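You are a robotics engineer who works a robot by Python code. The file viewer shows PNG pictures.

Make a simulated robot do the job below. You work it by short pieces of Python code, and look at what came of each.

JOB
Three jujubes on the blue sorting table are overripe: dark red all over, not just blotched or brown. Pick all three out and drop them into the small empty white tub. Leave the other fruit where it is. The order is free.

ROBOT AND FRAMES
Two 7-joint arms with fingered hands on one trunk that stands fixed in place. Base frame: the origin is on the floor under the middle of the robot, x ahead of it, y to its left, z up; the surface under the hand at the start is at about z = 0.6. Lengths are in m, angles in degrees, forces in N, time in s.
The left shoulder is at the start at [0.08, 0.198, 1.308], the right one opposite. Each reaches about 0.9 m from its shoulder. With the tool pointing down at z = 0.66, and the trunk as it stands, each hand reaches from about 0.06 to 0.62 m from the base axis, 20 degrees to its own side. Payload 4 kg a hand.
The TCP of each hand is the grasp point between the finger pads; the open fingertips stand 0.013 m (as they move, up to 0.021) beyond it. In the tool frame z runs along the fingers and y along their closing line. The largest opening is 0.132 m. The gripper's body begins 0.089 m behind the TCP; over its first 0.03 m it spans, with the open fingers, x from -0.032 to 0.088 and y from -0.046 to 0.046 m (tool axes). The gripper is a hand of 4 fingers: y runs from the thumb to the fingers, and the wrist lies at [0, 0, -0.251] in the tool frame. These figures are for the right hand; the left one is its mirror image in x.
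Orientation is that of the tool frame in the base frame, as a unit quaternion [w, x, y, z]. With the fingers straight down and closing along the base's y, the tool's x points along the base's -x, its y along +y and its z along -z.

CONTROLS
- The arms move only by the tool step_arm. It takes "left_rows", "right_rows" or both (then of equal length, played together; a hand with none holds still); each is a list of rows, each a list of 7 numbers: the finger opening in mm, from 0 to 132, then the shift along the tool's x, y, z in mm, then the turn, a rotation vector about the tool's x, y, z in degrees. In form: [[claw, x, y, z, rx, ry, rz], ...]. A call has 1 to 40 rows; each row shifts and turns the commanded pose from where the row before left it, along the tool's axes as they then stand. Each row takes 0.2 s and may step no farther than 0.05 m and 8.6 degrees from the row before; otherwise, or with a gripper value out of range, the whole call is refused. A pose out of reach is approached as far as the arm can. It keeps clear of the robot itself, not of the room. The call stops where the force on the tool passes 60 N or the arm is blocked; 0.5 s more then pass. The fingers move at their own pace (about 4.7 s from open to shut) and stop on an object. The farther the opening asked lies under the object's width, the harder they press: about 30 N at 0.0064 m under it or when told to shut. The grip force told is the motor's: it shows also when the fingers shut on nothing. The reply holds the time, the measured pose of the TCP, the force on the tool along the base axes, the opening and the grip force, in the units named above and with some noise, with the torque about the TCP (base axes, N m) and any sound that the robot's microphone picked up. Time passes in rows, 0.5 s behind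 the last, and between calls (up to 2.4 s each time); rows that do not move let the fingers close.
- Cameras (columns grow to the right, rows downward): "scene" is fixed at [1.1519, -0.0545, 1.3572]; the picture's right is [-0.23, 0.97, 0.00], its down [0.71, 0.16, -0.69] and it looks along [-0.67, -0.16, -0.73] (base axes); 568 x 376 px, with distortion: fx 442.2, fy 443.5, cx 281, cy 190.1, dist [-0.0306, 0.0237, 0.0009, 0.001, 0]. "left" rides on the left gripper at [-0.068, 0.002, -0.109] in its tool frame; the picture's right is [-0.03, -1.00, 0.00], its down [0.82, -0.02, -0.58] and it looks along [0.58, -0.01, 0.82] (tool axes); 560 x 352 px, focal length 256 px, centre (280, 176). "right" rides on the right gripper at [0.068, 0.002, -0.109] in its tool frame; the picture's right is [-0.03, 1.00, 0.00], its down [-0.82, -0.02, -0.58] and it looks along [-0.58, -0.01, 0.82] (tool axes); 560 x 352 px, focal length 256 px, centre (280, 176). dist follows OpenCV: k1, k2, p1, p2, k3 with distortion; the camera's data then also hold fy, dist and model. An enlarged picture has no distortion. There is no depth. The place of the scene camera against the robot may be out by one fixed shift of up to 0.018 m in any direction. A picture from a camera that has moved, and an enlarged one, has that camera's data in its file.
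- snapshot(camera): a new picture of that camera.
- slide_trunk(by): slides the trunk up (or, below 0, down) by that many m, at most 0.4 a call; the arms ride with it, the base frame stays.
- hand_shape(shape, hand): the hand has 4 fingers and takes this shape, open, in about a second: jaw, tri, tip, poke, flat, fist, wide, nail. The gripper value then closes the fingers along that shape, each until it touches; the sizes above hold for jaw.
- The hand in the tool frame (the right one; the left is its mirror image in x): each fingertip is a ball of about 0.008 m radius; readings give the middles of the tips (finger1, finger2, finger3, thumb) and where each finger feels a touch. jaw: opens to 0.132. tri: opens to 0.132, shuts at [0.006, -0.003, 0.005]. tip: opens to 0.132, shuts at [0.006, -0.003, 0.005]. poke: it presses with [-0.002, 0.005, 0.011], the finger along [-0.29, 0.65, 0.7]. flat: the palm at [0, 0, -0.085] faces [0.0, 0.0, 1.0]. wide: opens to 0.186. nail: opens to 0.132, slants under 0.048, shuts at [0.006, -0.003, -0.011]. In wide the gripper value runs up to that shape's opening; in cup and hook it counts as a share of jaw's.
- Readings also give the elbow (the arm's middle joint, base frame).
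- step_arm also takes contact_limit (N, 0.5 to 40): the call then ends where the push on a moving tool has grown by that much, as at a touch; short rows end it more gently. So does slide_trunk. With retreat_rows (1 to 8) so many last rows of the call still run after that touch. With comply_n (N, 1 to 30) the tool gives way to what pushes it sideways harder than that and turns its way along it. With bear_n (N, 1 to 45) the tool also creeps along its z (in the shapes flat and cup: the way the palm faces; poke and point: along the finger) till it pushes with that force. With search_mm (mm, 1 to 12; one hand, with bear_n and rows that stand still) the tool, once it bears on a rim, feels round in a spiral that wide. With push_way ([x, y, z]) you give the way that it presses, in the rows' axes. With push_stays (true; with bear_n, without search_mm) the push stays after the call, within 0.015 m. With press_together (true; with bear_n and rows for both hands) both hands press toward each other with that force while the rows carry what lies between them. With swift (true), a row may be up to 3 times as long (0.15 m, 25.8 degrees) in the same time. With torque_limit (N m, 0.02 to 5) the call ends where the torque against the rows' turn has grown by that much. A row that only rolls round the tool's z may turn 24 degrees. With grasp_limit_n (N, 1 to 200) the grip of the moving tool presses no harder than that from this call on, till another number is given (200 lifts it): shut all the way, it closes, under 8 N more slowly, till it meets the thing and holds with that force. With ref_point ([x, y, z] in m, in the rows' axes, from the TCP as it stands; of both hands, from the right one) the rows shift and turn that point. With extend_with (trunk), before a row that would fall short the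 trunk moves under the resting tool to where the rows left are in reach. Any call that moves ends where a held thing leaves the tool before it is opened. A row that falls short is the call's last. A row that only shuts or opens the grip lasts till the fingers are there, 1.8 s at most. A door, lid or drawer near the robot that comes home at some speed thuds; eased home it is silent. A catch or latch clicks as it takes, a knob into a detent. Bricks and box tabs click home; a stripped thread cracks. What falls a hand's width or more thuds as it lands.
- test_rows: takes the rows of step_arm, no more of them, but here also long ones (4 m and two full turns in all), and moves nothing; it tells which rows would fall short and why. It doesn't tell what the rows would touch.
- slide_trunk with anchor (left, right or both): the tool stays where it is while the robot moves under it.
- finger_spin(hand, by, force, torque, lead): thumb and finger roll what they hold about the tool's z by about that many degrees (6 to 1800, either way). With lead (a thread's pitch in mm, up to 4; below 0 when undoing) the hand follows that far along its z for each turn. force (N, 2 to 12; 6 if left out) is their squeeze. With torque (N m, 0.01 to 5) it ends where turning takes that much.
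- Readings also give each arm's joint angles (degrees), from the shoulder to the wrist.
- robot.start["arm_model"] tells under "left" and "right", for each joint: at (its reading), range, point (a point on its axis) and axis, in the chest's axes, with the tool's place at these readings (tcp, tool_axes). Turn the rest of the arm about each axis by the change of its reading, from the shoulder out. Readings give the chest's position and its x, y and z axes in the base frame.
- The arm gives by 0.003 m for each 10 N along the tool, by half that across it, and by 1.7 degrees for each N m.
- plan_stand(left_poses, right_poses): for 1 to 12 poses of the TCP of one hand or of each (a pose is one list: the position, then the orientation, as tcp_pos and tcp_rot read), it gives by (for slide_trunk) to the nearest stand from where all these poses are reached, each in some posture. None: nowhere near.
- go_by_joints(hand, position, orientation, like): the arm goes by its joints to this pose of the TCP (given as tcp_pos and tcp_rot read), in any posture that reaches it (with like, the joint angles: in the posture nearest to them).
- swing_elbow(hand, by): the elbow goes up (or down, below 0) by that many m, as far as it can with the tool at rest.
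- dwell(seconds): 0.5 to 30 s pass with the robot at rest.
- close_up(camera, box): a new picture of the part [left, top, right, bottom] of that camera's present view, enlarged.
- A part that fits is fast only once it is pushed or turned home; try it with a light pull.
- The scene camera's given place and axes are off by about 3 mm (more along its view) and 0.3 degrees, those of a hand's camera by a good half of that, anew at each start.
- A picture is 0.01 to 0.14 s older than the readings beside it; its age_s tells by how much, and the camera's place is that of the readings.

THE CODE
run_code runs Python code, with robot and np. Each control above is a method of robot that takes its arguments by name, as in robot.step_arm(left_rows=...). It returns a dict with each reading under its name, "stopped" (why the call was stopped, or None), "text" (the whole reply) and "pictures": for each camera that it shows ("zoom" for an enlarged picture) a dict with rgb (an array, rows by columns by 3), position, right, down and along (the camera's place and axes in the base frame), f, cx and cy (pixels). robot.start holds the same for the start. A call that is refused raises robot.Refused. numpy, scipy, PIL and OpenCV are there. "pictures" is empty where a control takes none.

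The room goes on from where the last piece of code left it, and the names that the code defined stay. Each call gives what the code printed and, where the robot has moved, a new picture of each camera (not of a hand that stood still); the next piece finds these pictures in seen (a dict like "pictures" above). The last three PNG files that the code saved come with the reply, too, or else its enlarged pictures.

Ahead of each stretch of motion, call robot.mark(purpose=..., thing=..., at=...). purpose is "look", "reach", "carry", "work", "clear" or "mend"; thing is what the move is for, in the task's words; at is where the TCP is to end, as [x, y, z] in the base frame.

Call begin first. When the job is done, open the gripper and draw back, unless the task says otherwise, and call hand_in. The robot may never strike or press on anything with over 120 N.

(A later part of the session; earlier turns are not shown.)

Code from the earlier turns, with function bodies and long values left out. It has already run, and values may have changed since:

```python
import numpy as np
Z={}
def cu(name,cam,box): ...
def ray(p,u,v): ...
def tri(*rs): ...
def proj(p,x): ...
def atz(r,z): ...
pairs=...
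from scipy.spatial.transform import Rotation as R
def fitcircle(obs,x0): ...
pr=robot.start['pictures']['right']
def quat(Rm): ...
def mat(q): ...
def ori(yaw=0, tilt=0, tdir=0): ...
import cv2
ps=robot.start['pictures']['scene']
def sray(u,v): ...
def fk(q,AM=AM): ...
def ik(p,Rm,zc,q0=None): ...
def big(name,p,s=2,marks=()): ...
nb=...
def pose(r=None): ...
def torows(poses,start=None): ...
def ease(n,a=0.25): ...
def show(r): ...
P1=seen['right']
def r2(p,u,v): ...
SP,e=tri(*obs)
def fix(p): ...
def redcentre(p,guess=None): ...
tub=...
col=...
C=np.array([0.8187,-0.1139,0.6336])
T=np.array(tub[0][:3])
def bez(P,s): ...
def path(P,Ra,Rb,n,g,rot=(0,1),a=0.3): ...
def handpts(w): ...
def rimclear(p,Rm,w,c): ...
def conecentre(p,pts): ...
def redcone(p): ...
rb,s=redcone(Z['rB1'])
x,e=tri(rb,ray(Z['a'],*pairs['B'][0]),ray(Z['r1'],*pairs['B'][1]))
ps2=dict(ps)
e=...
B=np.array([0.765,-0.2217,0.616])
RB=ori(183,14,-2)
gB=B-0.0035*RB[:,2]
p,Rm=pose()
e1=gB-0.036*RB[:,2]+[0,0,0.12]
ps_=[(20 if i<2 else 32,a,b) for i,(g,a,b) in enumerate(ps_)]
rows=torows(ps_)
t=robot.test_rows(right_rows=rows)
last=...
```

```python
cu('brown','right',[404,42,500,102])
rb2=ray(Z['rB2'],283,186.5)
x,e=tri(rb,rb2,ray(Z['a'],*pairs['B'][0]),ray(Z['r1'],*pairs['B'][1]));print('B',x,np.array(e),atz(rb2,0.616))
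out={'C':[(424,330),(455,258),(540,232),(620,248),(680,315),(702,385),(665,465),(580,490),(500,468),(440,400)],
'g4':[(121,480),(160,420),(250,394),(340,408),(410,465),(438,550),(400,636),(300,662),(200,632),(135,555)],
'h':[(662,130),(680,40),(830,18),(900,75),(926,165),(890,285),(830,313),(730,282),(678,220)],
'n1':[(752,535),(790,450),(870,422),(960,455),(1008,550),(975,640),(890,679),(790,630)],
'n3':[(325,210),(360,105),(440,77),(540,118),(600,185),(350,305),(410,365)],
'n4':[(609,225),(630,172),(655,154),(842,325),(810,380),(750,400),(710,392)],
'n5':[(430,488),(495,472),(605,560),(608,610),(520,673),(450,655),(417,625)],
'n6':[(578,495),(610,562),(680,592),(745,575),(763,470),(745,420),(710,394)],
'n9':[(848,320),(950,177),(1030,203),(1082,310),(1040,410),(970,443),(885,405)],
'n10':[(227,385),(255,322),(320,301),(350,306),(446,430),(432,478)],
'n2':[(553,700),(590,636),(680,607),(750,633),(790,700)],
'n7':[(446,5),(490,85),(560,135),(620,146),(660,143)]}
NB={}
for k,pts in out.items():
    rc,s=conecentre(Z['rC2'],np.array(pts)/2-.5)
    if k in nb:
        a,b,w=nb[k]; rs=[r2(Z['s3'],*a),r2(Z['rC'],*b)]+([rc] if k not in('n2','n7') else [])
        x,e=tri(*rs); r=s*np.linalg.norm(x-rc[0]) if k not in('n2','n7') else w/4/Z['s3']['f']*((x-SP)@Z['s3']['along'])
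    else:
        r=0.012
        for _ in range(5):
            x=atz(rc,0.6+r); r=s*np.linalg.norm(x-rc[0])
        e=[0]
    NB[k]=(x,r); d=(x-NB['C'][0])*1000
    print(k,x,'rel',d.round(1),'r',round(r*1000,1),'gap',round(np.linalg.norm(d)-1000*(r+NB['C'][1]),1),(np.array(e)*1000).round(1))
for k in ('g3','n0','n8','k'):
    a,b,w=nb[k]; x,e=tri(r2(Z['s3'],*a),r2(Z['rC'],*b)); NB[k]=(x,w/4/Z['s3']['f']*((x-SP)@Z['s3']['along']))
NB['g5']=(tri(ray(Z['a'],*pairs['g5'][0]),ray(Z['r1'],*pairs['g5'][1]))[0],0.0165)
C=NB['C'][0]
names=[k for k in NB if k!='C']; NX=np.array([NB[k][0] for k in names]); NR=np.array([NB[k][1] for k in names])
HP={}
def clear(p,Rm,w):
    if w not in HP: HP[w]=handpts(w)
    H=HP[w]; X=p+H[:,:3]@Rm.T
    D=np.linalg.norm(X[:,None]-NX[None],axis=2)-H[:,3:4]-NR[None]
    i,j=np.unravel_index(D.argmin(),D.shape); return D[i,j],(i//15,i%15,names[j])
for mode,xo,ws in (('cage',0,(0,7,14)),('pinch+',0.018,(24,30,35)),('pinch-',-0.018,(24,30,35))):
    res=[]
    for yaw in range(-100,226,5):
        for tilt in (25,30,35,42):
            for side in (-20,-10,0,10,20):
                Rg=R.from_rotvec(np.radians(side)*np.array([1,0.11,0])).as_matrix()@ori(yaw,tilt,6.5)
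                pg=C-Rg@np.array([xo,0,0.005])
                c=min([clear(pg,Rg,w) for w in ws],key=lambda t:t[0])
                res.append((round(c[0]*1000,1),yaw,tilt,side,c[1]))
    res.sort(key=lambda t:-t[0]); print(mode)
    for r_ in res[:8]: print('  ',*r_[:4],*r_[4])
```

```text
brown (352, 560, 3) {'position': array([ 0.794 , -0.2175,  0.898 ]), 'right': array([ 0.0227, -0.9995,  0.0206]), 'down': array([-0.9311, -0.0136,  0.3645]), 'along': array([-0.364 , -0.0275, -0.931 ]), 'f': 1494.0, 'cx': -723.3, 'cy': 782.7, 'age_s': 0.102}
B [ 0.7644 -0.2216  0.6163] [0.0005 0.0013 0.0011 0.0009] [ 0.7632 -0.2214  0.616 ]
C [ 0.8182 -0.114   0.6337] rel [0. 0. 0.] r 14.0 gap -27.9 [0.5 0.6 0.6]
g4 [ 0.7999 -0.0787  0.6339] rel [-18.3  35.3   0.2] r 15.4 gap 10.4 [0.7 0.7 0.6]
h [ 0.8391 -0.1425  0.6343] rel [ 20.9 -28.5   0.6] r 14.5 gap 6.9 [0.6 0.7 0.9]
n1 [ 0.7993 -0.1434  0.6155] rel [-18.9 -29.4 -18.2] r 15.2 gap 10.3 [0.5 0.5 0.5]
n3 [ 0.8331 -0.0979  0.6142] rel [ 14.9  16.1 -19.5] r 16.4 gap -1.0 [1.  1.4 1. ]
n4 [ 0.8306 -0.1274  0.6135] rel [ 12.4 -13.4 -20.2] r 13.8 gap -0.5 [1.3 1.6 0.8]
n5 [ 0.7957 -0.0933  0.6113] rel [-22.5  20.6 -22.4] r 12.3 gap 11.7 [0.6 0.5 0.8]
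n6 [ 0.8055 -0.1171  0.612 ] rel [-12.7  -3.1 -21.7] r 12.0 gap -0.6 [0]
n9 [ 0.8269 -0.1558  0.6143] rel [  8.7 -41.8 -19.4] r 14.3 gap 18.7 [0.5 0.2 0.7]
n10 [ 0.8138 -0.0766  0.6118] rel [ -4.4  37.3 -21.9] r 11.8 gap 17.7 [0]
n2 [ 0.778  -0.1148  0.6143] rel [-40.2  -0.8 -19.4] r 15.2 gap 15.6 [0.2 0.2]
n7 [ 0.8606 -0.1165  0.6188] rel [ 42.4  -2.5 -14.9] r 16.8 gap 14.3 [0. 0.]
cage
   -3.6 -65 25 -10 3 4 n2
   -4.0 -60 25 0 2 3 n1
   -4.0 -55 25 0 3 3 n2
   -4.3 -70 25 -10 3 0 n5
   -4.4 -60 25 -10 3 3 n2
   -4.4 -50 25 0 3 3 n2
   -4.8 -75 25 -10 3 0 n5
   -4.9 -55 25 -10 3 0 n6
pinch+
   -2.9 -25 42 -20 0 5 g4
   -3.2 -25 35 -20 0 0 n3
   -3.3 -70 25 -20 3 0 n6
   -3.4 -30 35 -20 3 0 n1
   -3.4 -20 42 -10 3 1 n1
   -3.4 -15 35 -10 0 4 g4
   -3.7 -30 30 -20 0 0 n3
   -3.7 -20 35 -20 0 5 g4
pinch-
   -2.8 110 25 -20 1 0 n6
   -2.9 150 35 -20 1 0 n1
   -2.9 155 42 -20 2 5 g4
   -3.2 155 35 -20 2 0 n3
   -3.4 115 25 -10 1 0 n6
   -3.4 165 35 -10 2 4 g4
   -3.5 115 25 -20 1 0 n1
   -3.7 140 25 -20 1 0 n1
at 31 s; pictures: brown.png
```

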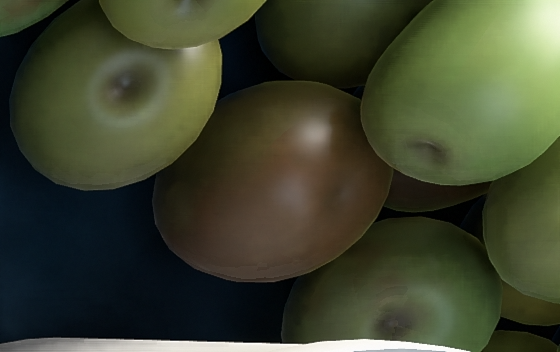

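```python
B=np.array([0.7638,-0.2215,0.616]); gB=B-0.0035*RB[:,2]
robot.mark(purpose='reach',thing='second overripe jujube',at=[float(v) for v in gB])
last=robot.slide_trunk(by=-0.13); print(last['text'])
if last['stopped'] is None:
    P7=robot.snapshot(camera='right')['pictures']['right']
    u=proj(P7,B);x0=int(u[0]-56);y0=max(0,int(u[1]-35))
    cu('rB3','right',[x0,y0,x0+112,y0+70])
    print(proj(Z['rB3'],B),rimclear(*pose(),32,col[0]))
```

```text
time: 33.0
left_tcp_pos: [0.3794, 0.0803, 0.5509]
left_tcp_rot: [0.0, 0.0, 1.0, 0.0]
left_contact_force: [0.7, -0.2, -0.4]
left_torque: [-0.02, -0.01, -0.02]
left_gripper_width: 0.1318
left_gripper_force: 0.1
left_shape: jaw
left_fingertips: [[-0.0184, 0.0738, 0.0045], [0.0179, 0.074, 0.0051], [0.0181, -0.0741, 0.0048], [-0.0177, -0.0744, 0.0037]]
left_joint angles: [-21.3, -34.2, 67.8, 82.0, 113.6, 155.3, -135.0]
left_elbow: [0.1048, 0.1881, 0.7019]
right_tcp_pos: [0.7553, -0.2208, 0.6462]
right_tcp_rot: [0.009, 0.992, 0.024, 0.121]
right_contact_force: [-0.3, 0.2, 0.6]
right_torque: [0.01, 0.04, 0.03]
right_gripper_width: 0.0321
right_gripper_force: 0.1
right_shape: tip
right_fingertips: [[0.0177, 0.0238, 0.0046], [-0.0179, 0.0244, 0.0056], [-0.017, -0.0243, 0.0053], [0.0183, -0.0236, 0.0046]]
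right_joint angles: [1.9, 53.5, 28.9, 17.2, 147.5, 103.1, -127.0]
right_elbow: [0.386, -0.2061, 0.8774]
trunk travel left (down, up): [-0.37, 0.47]
chest position: [0.0028, -0.0007, 0.9632]
chest axes: [[1.0, 0.0, -0.0024], [0.0, 1.0, 0.0003], [0.0024, -0.0003, 1.0]]
rB3 (352, 560, 3) {'position': array([ 0.7946, -0.2179,  0.7691]), 'right': array([ 0.0216, -0.9996,  0.0187]), 'down': array([-0.931 , -0.0132,  0.3649]), 'along': array([-0.3646, -0.0253, -0.9309]), 'f': 1280.5, 'cx': 280.0, 'cy': 406.0, 'age_s': 0.101}
[280.5852 180.068 ] 0.03288725959233885
at 33 s; pictures: scene, right, left, rB3.png
```

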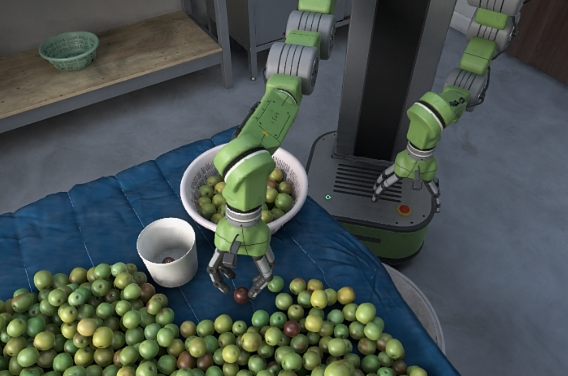

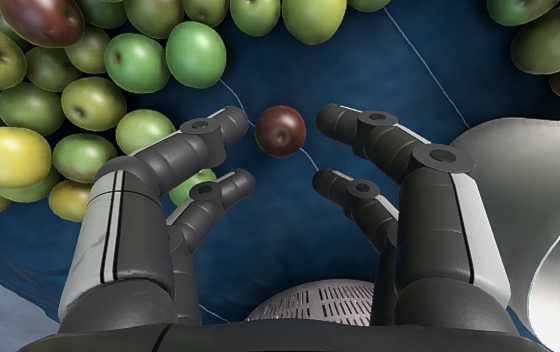

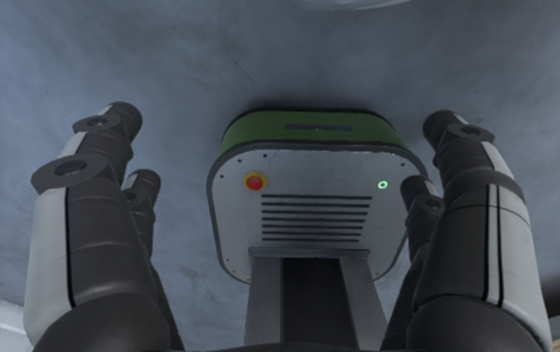

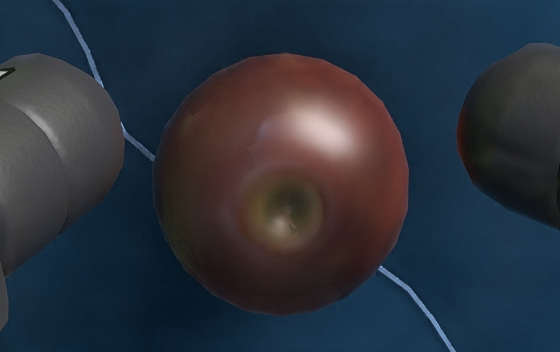

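```python
cu('rC3','right',[0,0,224,141])
p,Rm=pose()
rows=torows(path([p,gB],Rm,RB,5,28))
last=robot.step_arm(right_rows=rows); show(last); print(gB)
if last['stopped'] is None and np.linalg.norm(pose()[0]-gB)<0.003 and np.linalg.norm(last['right_contact_force'])<4:
    cu('open','right',[210,90,350,210]); tipsO=last['right_fingertips']; poseO=pose()
    last=robot.step_arm(right_rows=[[0,0,0,0,0,0,0]]*2,grasp_limit_n=6); show(last)
    cu('held','right',[210,90,350,210])
    p,Rm=pose()
    big('open',Z['open'],2,[(str(i),poseO[0]+poseO[1]@np.array(t),0.008) for i,t in enumerate(tipsO)])
    big('held',Z['held'],2,[(str(i),p+Rm@np.array(t),0.008) for i,t in enumerate(last['right_fingertips'])])
```

```text
rC3 (352, 560, 3) {'position': array([ 0.7946, -0.2179,  0.7691]), 'right': array([ 0.0216, -0.9996,  0.0187]), 'down': array([-0.931 , -0.0132,  0.3649]), 'along': array([-0.3646, -0.0253, -0.9309]), 'f': 639.4, 'cx': 699.0, 'cy': 439.4, 'age_s': 0.101}
time: 34.4
right_tcp_pos: [0.7628, -0.2213, 0.6199]
right_tcp_rot: [0.006, 0.992, 0.028, 0.119]
right_contact_force: [-0.2, 0.4, 1.6]
right_torque: [0.03, 0.03, -0.02]
right_gripper_width: 0.0287
right_gripper_force: 0.1
right_shape: tip
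right_fingertips: [[0.0182, 0.0223, 0.0056], [-0.0179, 0.0217, 0.0059], [-0.0178, -0.0217, 0.005], [0.0177, -0.022, 0.005]]
right_touch: [-, -, [-0.023, -0.0201, 0.0145], -]
right_joint angles: [2.1, 58.5, 19.1, 18.6, 149.8, 99.1, -125.6]
right_elbow: [0.3964, -0.2116, 0.8684]
right joints allow a turn about the tool's z of: [300.0, -50.0]
trunk travel left (down, up): [-0.37, 0.47]
chest position: [0.0017, -0.0001, 0.9559]
[ 0.763  -0.2215  0.6194]
open (352, 560, 3) {'position': array([ 0.8031, -0.2194,  0.7421]), 'right': array([ 0.0281, -0.9995,  0.0138]), 'down': array([-0.9291, -0.0211,  0.3691]), 'along': array([-0.3686, -0.0232, -0.9293]), 'f': 751.3, 'cx': 280.0, 'cy': 252.3, 'age_s': 0.106}
time: 36.1
right_tcp_pos: [0.7628, -0.2211, 0.6177]
right_tcp_rot: [0.006, 0.992, 0.028, 0.119]
right_contact_force: [-0.5, -0.4, 0.8]
right_mean force: [-0.23, 0.53, 2.29]
right_torque: [0.01, 0.03, 0.02]
right_gripper_width: 0.0109
right_gripper_force: 3.5
right_shape: tip
right_fingertips: [[0.0175, 0.0092, 0.0034], [-0.0181, 0.0099, 0.0037], [-0.0177, -0.0124, 0.0031], [0.0192, -0.0121, 0.0045]]
right_touch: [[0.0133, 0.0057, 0.0035], [-0.0136, 0.0067, 0.0041], [-0.0155, -0.0094, 0.0061], [0.0133, -0.0087, 0.004]]
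right_joint angles: [2.1, 58.4, 19.2, 18.6, 149.7, 99.0, -125.5]
right_elbow: [0.3974, -0.2088, 0.8675]
right joints allow a turn about the tool's z of: [300.0, -50.0]
trunk travel left (down, up): [-0.37, 0.47]
chest position: [0.0018, -0.0001, 0.956]
held (352, 560, 3) {'position': array([ 0.803 , -0.2184,  0.7415]), 'right': array([ 0.027 , -0.9995,  0.013 ]), 'down': array([-0.9296, -0.0203,  0.368 ]), 'along': array([-0.3676, -0.022 , -0.9297]), 'f': 751.3, 'cx': 280.0, 'cy': 252.3, 'age_s': 0.091}
at 36 s; pictures: scene, right, rC3.png, open.png, held.png
```

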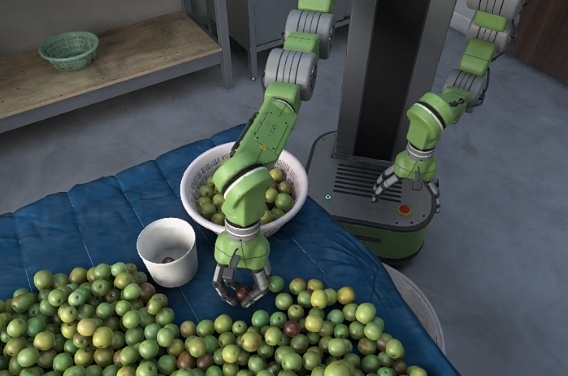

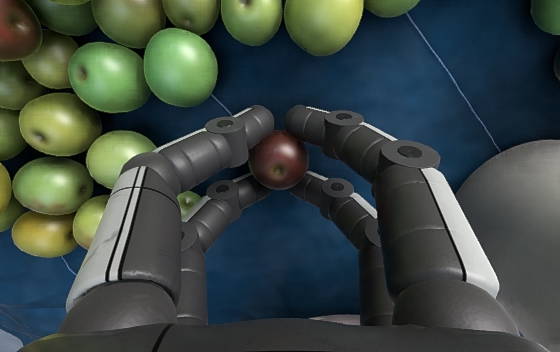

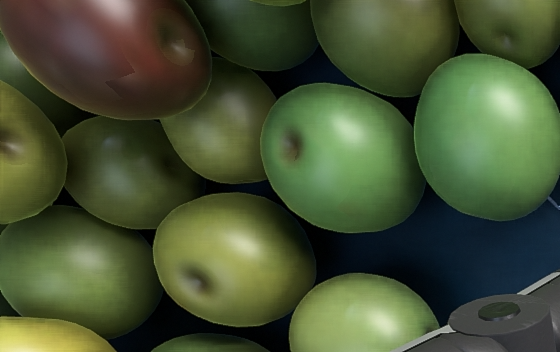

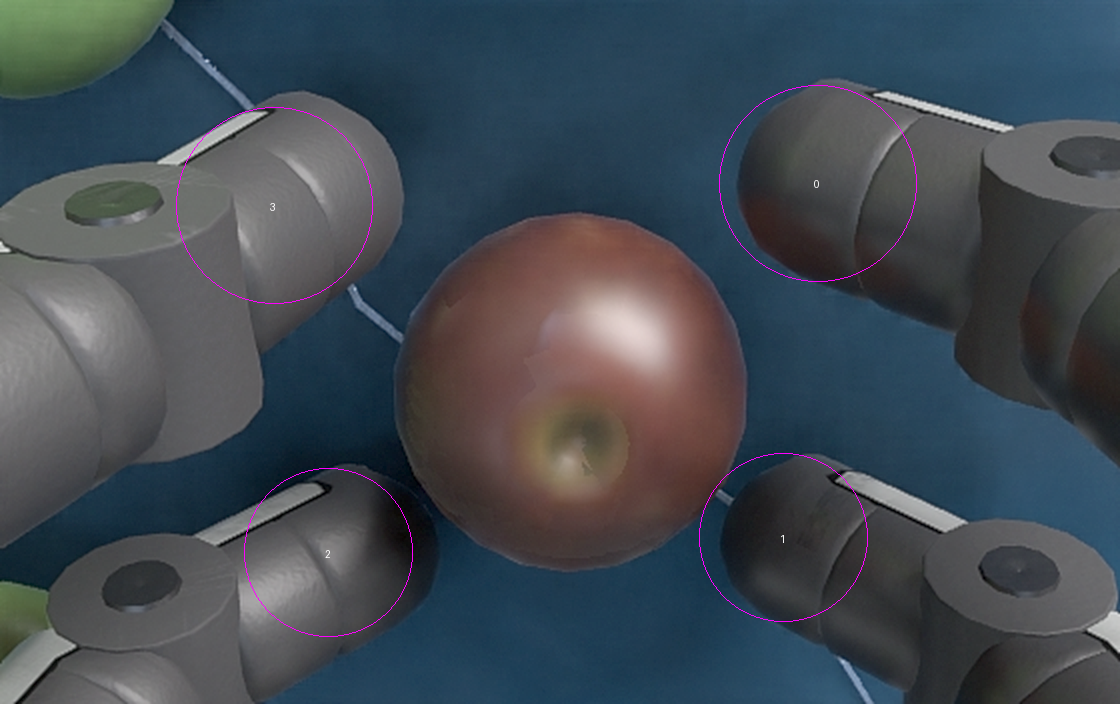

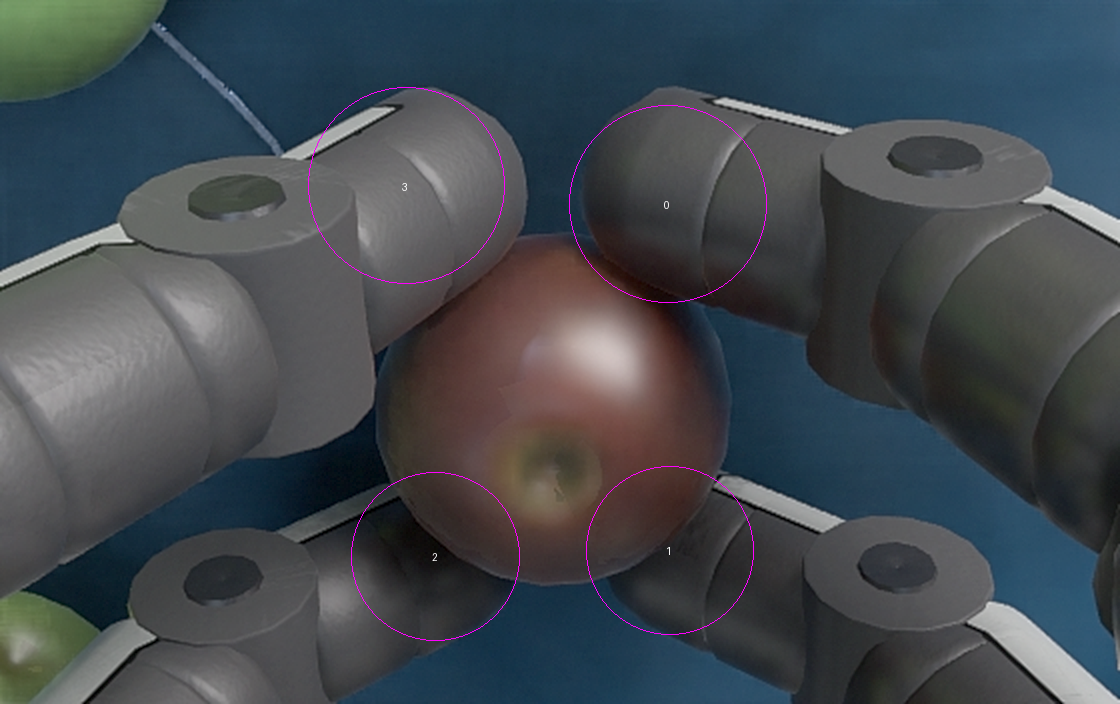

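```python
RT=ori(172,11,-15); gT=T+np.array([0.001,-0.0005,-0.002])
robot.mark(purpose='carry',thing='second overripe jujube',at=[float(v) for v in gT])
p,Rm=pose()
ps_=path([p,p+[0.0,0.0,0.12],gT+[0.015,0.09,0.065],gT+[-0.003,0.0,0.07],gT],Rm,RT,15,0,rot=(0.15,0.9))
cc=np.array([rimclear(a,b,10,col[0]) for _,a,b in ps_]);ct=np.array([rimclear(a,b,10,tub[0]) for _,a,b in ps_])
print(cc.min(),ct,rimclear(gT,RT,22,tub[0]))
rows=torows(ps_)
t=robot.test_rows(right_rows=rows);print(t['text'])
if t['text'].startswith('every row') and ct.min()>0.008:
    last=robot.step_arm(right_rows=rows); show(last); print(gT)
```

```text
0.028721016452603547 [0.0534 0.0512 0.0471 0.0437 0.0453 0.0426 0.0399 0.0354 0.034  0.0314
 0.0273 0.0216 0.0144 0.0112 0.0098] 0.006443113283007163
every row is in reach
right fingertips at the last pose, as now bent (base frame): [[0.746, -0.389, 0.688], [0.711, -0.385, 0.681], [0.714, -0.362, 0.681], [0.75, -0.368, 0.688]]
time: 39.5
right_tcp_pos: [0.7303, -0.379, 0.6887]
right_tcp_rot: [0.018, 0.993, -0.071, 0.097]
right_contact_force: [-0.7, -0.1, -1.2]
right_torque: [0.01, 0.0, -0.01]
right_gripper_width: 0.0001
right_gripper_force: 6.1
right_shape: tip
right_fingertips: [[0.018, 0.0047, 0.0066], [-0.0179, 0.0052, 0.0059], [-0.0182, -0.0062, 0.005], [0.0186, -0.0067, 0.0054]]
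right_joint angles: [15.6, 61.0, 26.5, 15.5, 143.8, 111.5, -133.7]
right_elbow: [0.3838, -0.2834, 0.9051]
right joints allow a turn about the tool's z of: [310.0, -40.0]
trunk travel left (down, up): [-0.37, 0.47]
chest position: [0.0019, -0.0006, 0.956]
[ 0.7291 -0.3761  0.6884]
at 40 s; pictures: scene, right
```

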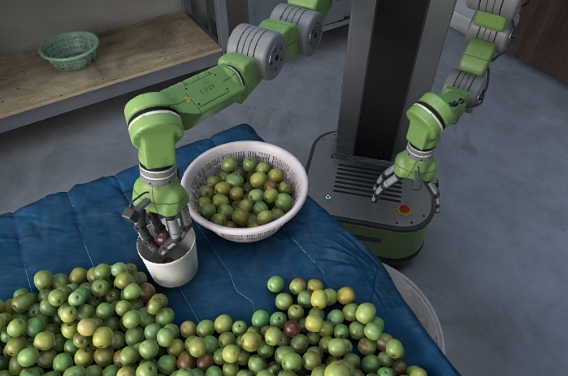

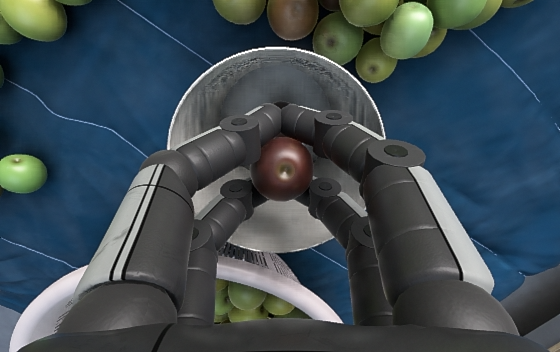

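```python
robot.mark(purpose='clear',thing='second overripe jujube',at=[float(v) for v in gT])
last=robot.step_arm(right_rows=[[22,0,0,0,0,0,0]]); show(last)
cu('intub','right',[200,70,360,170])
```

```text
time: 40.5
right_tcp_pos: [0.7303, -0.3788, 0.6889]
right_tcp_rot: [0.018, 0.993, -0.071, 0.097]
right_contact_force: [-0.6, 0.3, 1.1]
right_mean force: [0.01, -0.18, -0.15]
right_torque: [-0.03, -0.04, 0.01]
right_gripper_width: 0.0222
right_gripper_force: 0.1
right_shape: tip
right_fingertips: [[0.0177, 0.0198, 0.0049], [-0.0179, 0.0187, 0.0054], [-0.0184, -0.0188, 0.0046], [0.0189, -0.0191, 0.0055]]
right_joint angles: [15.6, 61.0, 26.5, 15.5, 143.8, 111.5, -133.7]
right_elbow: [0.3873, -0.2831, 0.9027]
right joints allow a turn about the tool's z of: [310.0, -40.0]
trunk travel left (down, up): [-0.37, 0.47]
chest position: [0.0019, -0.0006, 0.956]
intub (352, 560, 3) {'position': array([ 0.7739, -0.3825,  0.8088]), 'right': array([-0.1678, -0.9856,  0.0195]), 'down': array([-0.9003,  0.1613,  0.4043]), 'along': array([-0.4017,  0.0503, -0.9144]), 'f': 896.4, 'cx': 280.0, 'cy': 372.0, 'age_s': 0.096}
at 41 s; pictures: scene, right, intub.png
```

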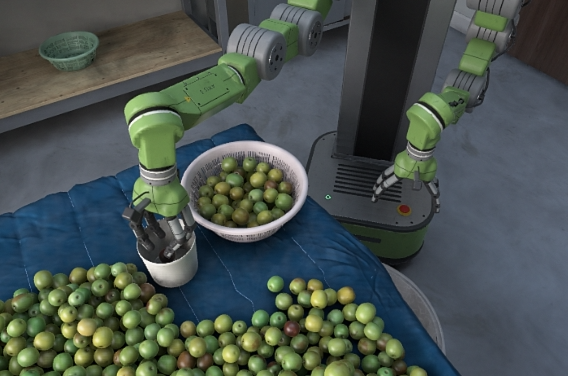

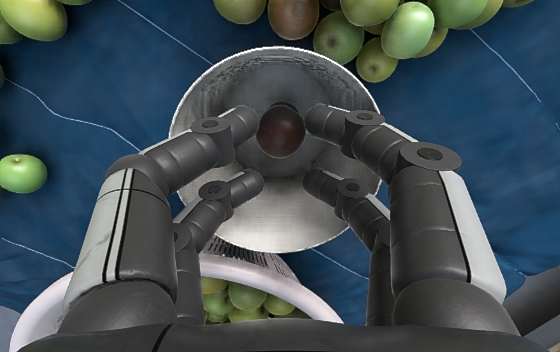

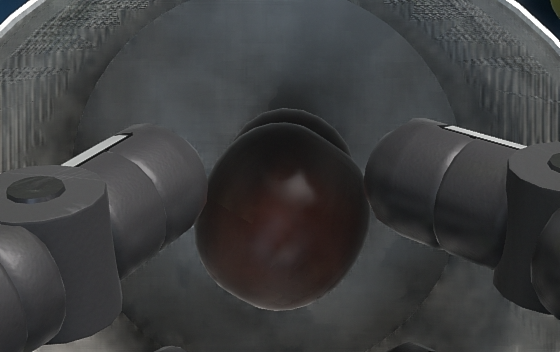

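```python
def handpts2(w):
    H=handpts(w); ex=[]
    for i in range(4):
        tip=H[15*i,:3]; d=tip-H[15*i+5,:3]; d/=np.linalg.norm(d); sg=np.sign(tip[1])
        n=np.array([0,sg*d[2],abs(d[1])])
        for x in (-0.005,0,0.005): ex.append([*(tip+0.0072*d+0.0055*n+[x,0,0]),0.0006])
    return np.r_[H,np.array(ex)]
HP={w:handpts2(w) for w in range(0,50)}
SH=np.array([0.080,-0.198,0.95])
def wristd(p,Rm): return np.linalg.norm(p-0.251*Rm[:,2]-SH)
def best(xo,ws,dzs,yaws):
    res=[]
    for tilt in (25,28,32,36,40,45,50,55):
        for td in range(-55,66,10):
            for yaw in yaws:
                Rg=ori(yaw,tilt,td)
                if wristd(C-Rg@np.array([xo,0,0.005]),Rg)>0.646: continue
                for dz in dzs:
                    pg=C-Rg@np.array([xo,0,0.005+dz/1000])
                    c=min([clear(pg,Rg,w) for w in ws],key=lambda t:t[0])
                    res.append((round(c[0]*1000,1),yaw,tilt,td,dz,round(wristd(pg,Rg),3),c[1]))
    res.sort(key=lambda t:-t[0])
    for r_ in res[:10]: print('  ',*r_[:6],*r_[6])
    return res
print('cage');rc_=best(0,(2,12),(0,),range(40,226,5))
print('pinch-');rm_=best(-0.018,(25,32),(0,),range(40,226,5))
print('pinch+');rp_=best(0.018,(25,32),(0,),range(40,226,5))
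cu('intub','right',[200,70,360,170])
```

```text
cage
   -5.2 110 25 -5 0 0.643 3 0 h
   -5.7 105 28 -5 0 0.632 6 9 h
   -5.8 135 25 -5 0 0.643 1 3 n2
   -5.8 200 25 15 0 0.642 1 1 n1
   -5.9 105 25 -5 0 0.643 3 0 h
   -5.9 110 25 5 0 0.64 3 0 h
   -5.9 135 25 15 0 0.642 1 3 n2
   -5.9 105 28 -15 0 0.639 6 9 h
   -6.0 135 25 5 0 0.64 1 3 n2
   -6.0 140 25 15 0 0.642 0 0 h
pinch-
   -3.3 120 40 -35 0 0.641 1 0 n1
   -3.3 165 45 -5 0 0.591 2 4 g4
   -3.7 125 40 -35 0 0.642 1 0 n1
   -3.8 130 40 -35 0 0.643 6 4 n3
   -3.9 120 45 -35 0 0.632 1 0 n1
   -4.0 115 45 -35 0 0.631 6 1 n6
   -4.0 135 50 -35 0 0.63 6 4 n3
   -4.1 125 32 -25 0 0.643 1 0 n1
   -4.1 130 45 -35 0 0.635 1 0 n1
   -4.1 135 55 -35 0 0.625 1 0 n1
pinch+
   -5.3 75 50 55 0 0.645 3 3 h
   -6.2 70 50 45 0 0.619 1 0 g4
   -6.3 70 55 45 0 0.614 0 5 n2
   -6.4 75 55 55 0 0.642 0 4 n2
   -6.5 115 25 25 0 0.64 5 13 n6
   -6.6 50 36 5 0 0.612 0 3 g4
   -6.6 65 36 45 0 0.645 3 2 h
   -6.7 55 50 25 0 0.583 3 0 h
   -6.7 55 55 25 0 0.574 0 2 n5
   -6.8 55 32 15 0 0.625 1 3 g4
intub (352, 560, 3) {'position': array([ 0.7739, -0.3825,  0.8088]), 'right': array([-0.1678, -0.9856,  0.0195]), 'down': array([-0.9003,  0.1613,  0.4043]), 'along': array([-0.4017,  0.0503, -0.9144]), 'f': 896.4, 'cx': 280.0, 'cy': 372.0, 'age_s': 0.096}
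at 41 s; pictures: intub.png
```

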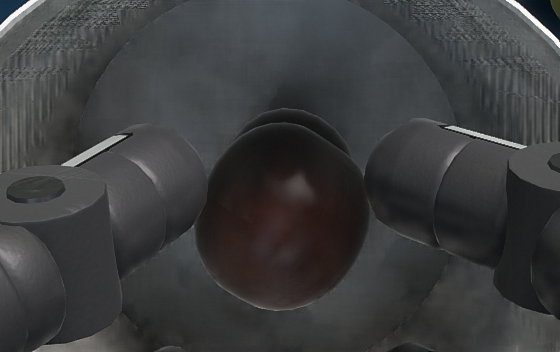

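```python
from scipy.optimize import minimize
def evalg(v,xo,off,ws):
    Rg=ori(v[0],v[1],v[2]); a=np.radians(v[3])
    pg=C-Rg@np.array([xo+off*np.sin(a),0,0.005+off*np.cos(a)])
    c=min([clear(pg,Rg,w) for w in ws],key=lambda t:t[0])
    return c,pg,Rg
for off in (0,0.002,0.003,0.004):
    for v0 in ([120,40,-35,-30],[165,45,-5,-30],[165,32,-5,-30],[110,30,-20,-20],[150,40,-25,-30]):
        f=lambda v:(lambda c,pg,Rg:-c[0]*1000+max(0,wristd(pg,Rg)-0.645)*1000)(*evalg(v,-0.018,off,(25,32) if v0[0]<140 else (26,33)))
        s=min([minimize(f,np.array(v0)+np.random.randn(4)*3,method='Nelder-Mead',options=dict(maxfev=500)) for _ in range(3)],key=lambda s:s.fun)
        c,pg,Rg=evalg(s.x,-0.018,off,(25,32) if v0[0]<140 else (26,33))
        print(off,s.x.round(0),round(c[0]*1000,1),*c[1],round(wristd(pg,Rg),3),'line',Rg[:,1].round(2))
for off in (0.003,0.005):
    for v0 in ([115,25,0],[135,25,0],[200,25,10]):
        f=lambda v:(lambda c,pg,Rg:-c[0]*1000+max(0,wristd(pg,Rg)-0.645)*1000)(*evalg([*v,0],0,off,(2,12)))
        s=minimize(f,np.array(v0)+np.random.randn(3)*3,method='Nelder-Mead'); print('cage',off,s.x.round(0),-s.fun)
cu('Cside','scene',[244,297,339,360]);fix(Z['Cside'])
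mk=[(k,*NB[k]) for k in NB]
big('Cside',Z['Cside'],2,mk);big('rC2',Z['rC2'],2,mk);big('rC3',Z['rC3'],2,mk)
```

```text
0 [115.  47. -41. -24.] -2.6 1 0 n1 0.645 line [-0.81 -0.51 -0.29]
0 [165.  45.  -4. -32.] -3.2 1 2 n1 0.59 line [-0.2  -0.97 -0.13]
0 [164.  45.  -7.  96.] -2.8 5 13 h 0.594 line [-0.23 -0.97 -0.11]
0 [119.  44. -39. -76.] -2.9 1 0 n1 0.645 line [-0.8  -0.54 -0.26]
0 [164.  45.  -7. -41.] -2.8 1 1 n1 0.594 line [-0.23 -0.97 -0.1 ]
0.002 [119.  45. -41.  -2.] -1.3 1 0 n1 0.645 line [-0.8  -0.55 -0.25]
0.002 [164.  44.  -7. -59.] -1.2 5 13 h 0.594 line [-0.23 -0.97 -0.12]
0.002 [163.  44. -10. -23.] -1.4 2 4 g4 0.598 line [-0.26 -0.96 -0.09]
0.002 [119.  44. -40.  -9.] -1.3 1 0 n1 0.645 line [-0.8  -0.55 -0.25]
0.002 [131.  60. -43. -30.] -1.4 6 4 n3 0.645 line [-0.72 -0.69 -0.11]
0.003 [116.  48. -42. -21.] -0.6 1 0 n1 0.645 line [-0.81 -0.53 -0.27]
0.003 [164.  44.  -6. -56.] -0.3 5 13 h 0.594 line [-0.23 -0.97 -0.12]
0.003 [163.  43.  -8. -44.] -0.4 1 1 n1 0.597 line [-0.25 -0.96 -0.11]
0.003 [121.  45. -40.   1.] -0.5 1 0 n1 0.645 line [-0.79 -0.58 -0.23]
0.003 [160.  46. -14. -15.] -1.3 6 4 n3 0.595 line [-0.31 -0.95 -0.07]
0.004 [118.  50. -42. -13.] 0.3 1 0 n1 0.645 line [-0.8  -0.55 -0.25]
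0.004 [165.  45.  -3. -62.] 0.4 2 4 g4 0.59 line [-0.2  -0.97 -0.14]
0.004 [165.  45.  -3. -61.] 0.3 5 13 h 0.589 line [-0.2  -0.97 -0.15]
0.004 [124.  38. -36.   1.] 0.0 1 0 n1 0.645 line [-0.77 -0.6  -0.22]
0.004 [163.  43.  -8. -46.] 0.5 2 4 g4 0.597 line [-0.25 -0.96 -0.11]
cage 0.003 [116.  24.   1.] -3.2518429028643765
cage 0.003 [131.  24.  -3.] -4.059912781610822
cage 0.003 [219.  23.  10.] -3.3061649860184548
cage 0.005 [120.  23.   3.] -1.9164172338600964
cage 0.005 [120.  23.   6.] -1.8688375958389458
cage 0.005 [214.  23.   3.] -1.3389072751415436
Cside (377, 568, 3) {'position': array([ 1.1519, -0.0545,  1.3572]), 'right': array([-0.2261,  0.9741,  0.    ]), 'down': array([ 0.7079,  0.1643, -0.687 ]), 'along': array([-0.6692, -0.1553, -0.7267]), 'f': 2632.9, 'cx': 221.8, 'cy': -635.3, 'age_s': 0.076}
at 41 s; pictures: Cside.png, rC2.png, rC3.png
```

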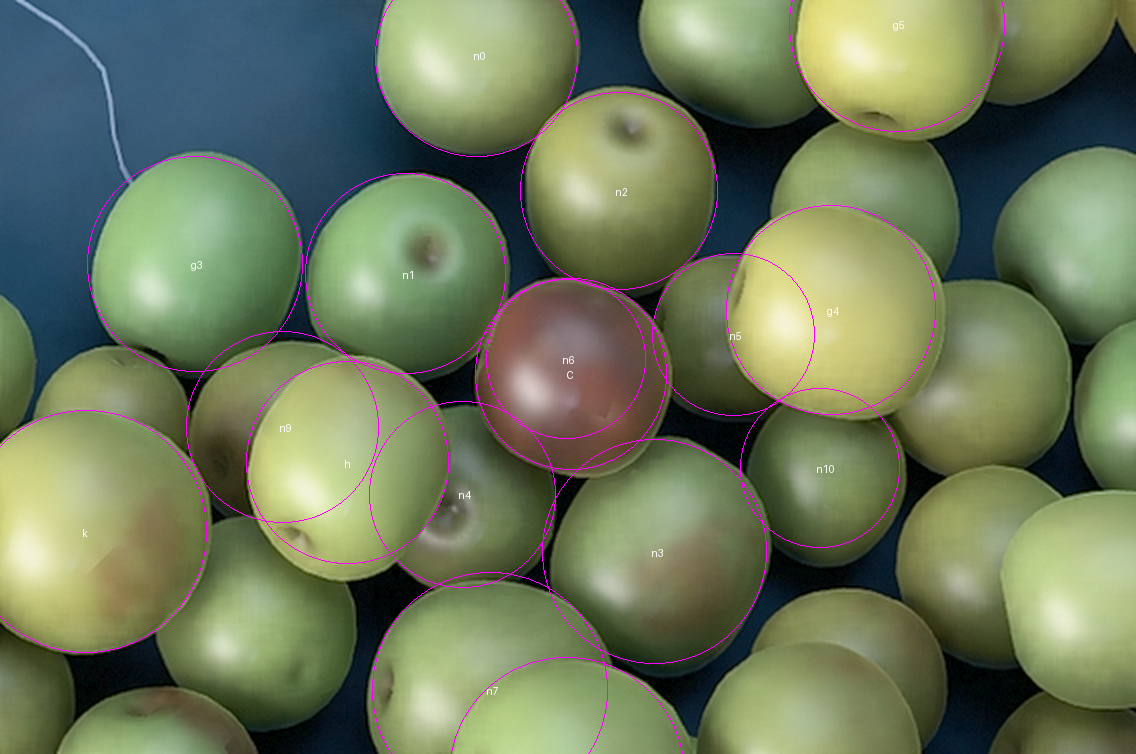

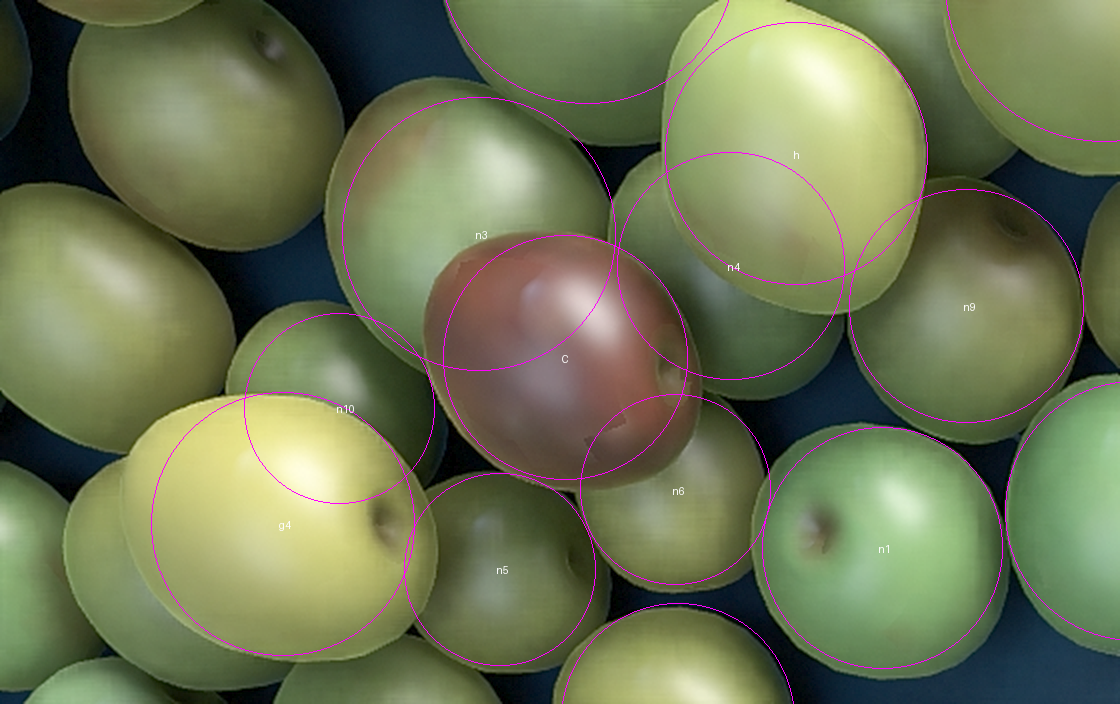

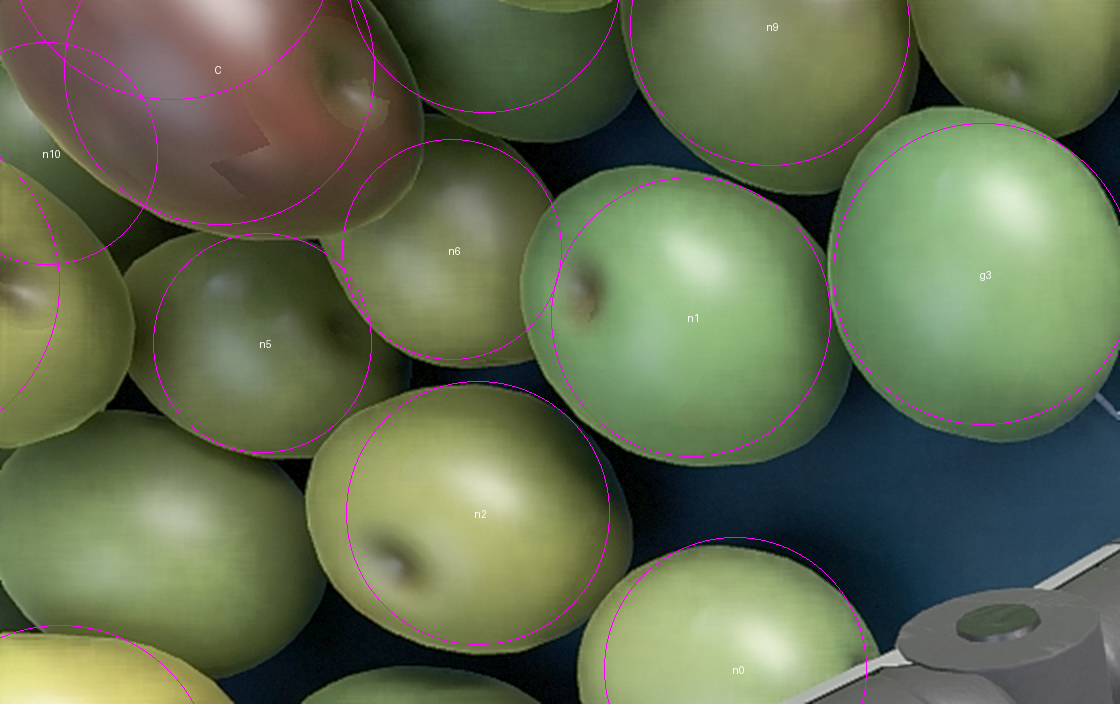

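```python
SH=np.array([0.080,-0.198,0.956])
for lim in (0.643,0.640,0.636):
  for tmax in (38,45,52):
    off=0.003
    f=lambda v:(lambda c,pg,Rg:-c[0]*1000+max(0,wristd(pg,Rg)-lim)*1000+max(0,v[1]-tmax))(*evalg(v,-0.018,off,(25,32)))
    s=min([minimize(f,np.array([119,tmax-2,-35,-10])+np.random.randn(4)*4,method='Nelder-Mead',options=dict(maxfev=500)) for _ in range(6)],key=lambda s:s.fun)
    c,pg,Rg=evalg(s.x,-0.018,off,(25,32))
    H=HP[32]; X=pg+H[:,:3]@Rg.T; D=(np.linalg.norm(X[:,None]-NX[None],axis=2)-H[:,3:4]-NR[None]).min(0)
    print(lim,s.x.round(0),round(wristd(pg,Rg),3),'line',Rg[:,1].round(2),{n:round(float(d)*1000,1) for n,d in zip(names,D) if d<0.008})
```

```text
0.643 [121.  38. -34.  -9.] 0.643 line [-0.78 -0.57 -0.25] {'n1': -1.0, 'n3': 1.6, 'n6': 0.1, 'n2': 2.7, 'n0': 7.1}
0.643 [120.  45. -39.  -5.] 0.643 line [-0.79 -0.56 -0.25] {'n1': -0.7, 'n3': 1.7, 'n6': 0.4, 'n2': 0.9, 'n0': 6.3}
0.643 [119.  46. -40.  -6.] 0.643 line [-0.79 -0.56 -0.26] {'n1': -0.7, 'n3': 1.9, 'n6': 0.3, 'n2': 0.4, 'n0': 6.1}
0.64 [122.  38. -33.  -7.] 0.64 line [-0.78 -0.57 -0.27] {'n1': -1.3, 'n3': 1.8, 'n6': -0.2, 'n2': 2.5, 'n0': 6.6}
0.64 [119.  45. -38.  -7.] 0.64 line [-0.78 -0.56 -0.27] {'n1': -1.0, 'n3': 2.2, 'n6': 0.0, 'n2': 0.6, 'n0': 5.8}
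0.64 [118.  46. -39. -10.] 0.64 line [-0.79 -0.55 -0.28] {'n1': -1.0, 'n3': 2.7, 'n6': -0.0, 'n2': -0.0, 'n0': 5.5}
0.636 [121.  38. -31. -10.] 0.636 line [-0.77 -0.57 -0.29] {'n1': -1.7, 'n3': 2.4, 'n6': -0.7, 'n2': 2.1, 'n0': 5.9}
0.636 [119.  45. -37.  -8.] 0.636 line [-0.78 -0.56 -0.29] {'n1': -1.3, 'n3': 2.7, 'n6': -0.4, 'n2': 0.1, 'n0': 5.2}
0.636 [119.  47. -38.  -6.] 0.636 line [-0.78 -0.56 -0.29] {'n1': -1.3, 'n3': 2.7, 'n6': -0.4, 'n2': -0.4, 'n0': 4.9}
at 41 s; pictures: none, as the robot has not moved
```

```python
c,gC,RC=evalg([118.5,42,-36,-8],-0.018,0.0027,(25,32)); print(c,gC,wristd(gC,RC))
def clrC(p,Rm,w):
    H=HP[w]; X=p+H[:,:3]@Rm.T; return (np.linalg.norm(X-C,axis=1)-H[:,3]-0.014).min()
up=-RC[:,2]
for d in (0,0.003,0.006,0.01,0.02,0.03,0.04):
    c=clear(gC+d*up,RC,33); print(d,round(c[0]*1000,1),*c[1],round(clrC(gC+d*up,RC,33)*1000,1))
pre=gC+0.028*up
robot.mark(purpose='reach',thing='third overripe jujube',at=[float(v) for v in gC])
p,Rm=pose()
ps_=path([p,p+[-0.005,0,0.10],pre+[-0.04,-0.08,0.09],pre+0.03*up+[0,0,0.03],pre],Rm,RC,19,33,rot=(0.15,0.9))
ps_=[(22 if i<4 else 33,a,b) for i,(g,a,b) in enumerate(ps_)]
cc=np.array([rimclear(a,b,g,col[0]) for g,a,b in ps_]);ct=np.array([rimclear(a,b,g,tub[0]) for g,a,b in ps_]);cf=np.array([clear(a,b,g)[0] for g,a,b in ps_])
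print(cc.min(),ct,cf, [round(wristd(a,b),3) for g,a,b in ps_])
rows=torows(ps_); print(np.linalg.norm(np.array(rows)[:,4:],axis=1).max())
t=robot.test_rows(right_rows=rows+torows(path([pre,gC],RC,RC,4,33),(pre,RC)));print(t['text'])
if t['text'].startswith('every row') and ct.min()>0.003 and cf.min()>0.008 and cc.min()>0.015:
    last=robot.step_arm(right_rows=rows); show(last); print(pre)
    cu('pre','right',[200,100,360,220]); fix(cu('spre','scene',[235,270,375,363]))
    p,Rm=pose()
    mk=[(str(i),p+Rm@np.array(t),0.008) for i,t in enumerate(last['right_fingertips'])]+[(k,*NB[k]) for k in NB]
    big('pre',Z['pre'],2,mk);big('spre',Z['spre'],2,mk)
```

```text
(np.float64(-0.0018586597452104718), (np.int64(6), np.int64(1), 'n6')) [ 0.8194 -0.1246  0.6505] 0.6387333882546375
0 -1.5 1 0 n1 2.6
0.003 0.7 6 1 n6 3.2
0.006 1.9 1 2 n2 4.0
0.01 3.4 1 2 n2 5.6
0.02 7.7 1 0 n2 11.4
0.03 12.8 6 1 n2 18.7
0.04 18.0 6 4 g4 26.4
0.03571189811897024 [0.0062 0.0107 0.0188 0.0253 0.0292 0.0421 0.0429 0.0491 0.0638 0.0807
 0.0945 0.1111 0.1298 0.1483 0.1625 0.1699 0.1724 0.1726 0.1724] [0.1761 0.1798 0.1847 0.1862 0.1786 0.1675 0.1526 0.1369 0.1214 0.108
 0.0978 0.0866 0.0709 0.0557 0.0403 0.0281 0.0193 0.0135 0.0116] [np.float64(0.626), np.float64(0.625), np.float64(0.625), np.float64(0.624), np.float64(0.62), np.float64(0.606), np.float64(0.594), np.float64(0.584), np.float64(0.577), np.float64(0.572), np.float64(0.572), np.float64(0.575), np.float64(0.583), np.float64(0.594), np.float64(0.606), np.float64(0.615), np.float64(0.62), np.float64(0.623), np.float64(0.624)]
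6.0211096250434055
every row is in reach
right fingertips at the last pose, as now bent (base frame): [[0.811, -0.149, 0.652], [0.8, -0.122, 0.63], [0.83, -0.102, 0.641], [0.841, -0.129, 0.663]]
time: 45.3
right_tcp_pos: [0.8002, -0.1113, 0.6706]
right_tcp_rot: [0.034, 0.803, -0.474, 0.358]
right_contact_force: [0.8, 0.0, 0.7]
right_torque: [0.05, 0.02, 0.0]
right_gripper_width: 0.0333
right_gripper_force: 0.0
right_shape: tip
right_fingertips: [[0.0191, 0.0245, 0.0047], [-0.0187, 0.0248, 0.0046], [-0.018, -0.0237, 0.0053], [0.0189, -0.0237, 0.0043]]
right_joint angles: [-17.6, 53.0, 17.4, 31.2, 119.5, 90.4, -37.2]
right_elbow: [0.3699, -0.1062, 0.835]
right joints allow a turn about the tool's z of: [210.0, -140.0]
trunk travel left (down, up): [-0.37, 0.47]
chest position: [0.0019, 0.0004, 0.956]
[ 0.8042 -0.1136  0.6713]
pre (352, 560, 3) {'position': array([ 0.7594, -0.1191,  0.7924]), 'right': array([-0.7941, -0.5293, -0.2986]), 'down': array([-0.5376,  0.841 , -0.061 ]), 'along': array([ 0.2833,  0.1121, -0.9525]), 'f': 751.3, 'cx': 280.0, 'cy': 222.9, 'age_s': 0.102}
spre (377, 568, 3) {'position': array([ 1.1519, -0.0545,  1.3572]), 'right': array([-0.2261,  0.9741,  0.    ]), 'down': array([ 0.7079,  0.1643, -0.687 ]), 'along': array([-0.6692, -0.1553, -0.7267]), 'f': 1784.4, 'cx': 187.1, 'cy': -321.8, 'age_s': 0.081}
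at 45 s; pictures: scene, right, pre.png, spre.png
```

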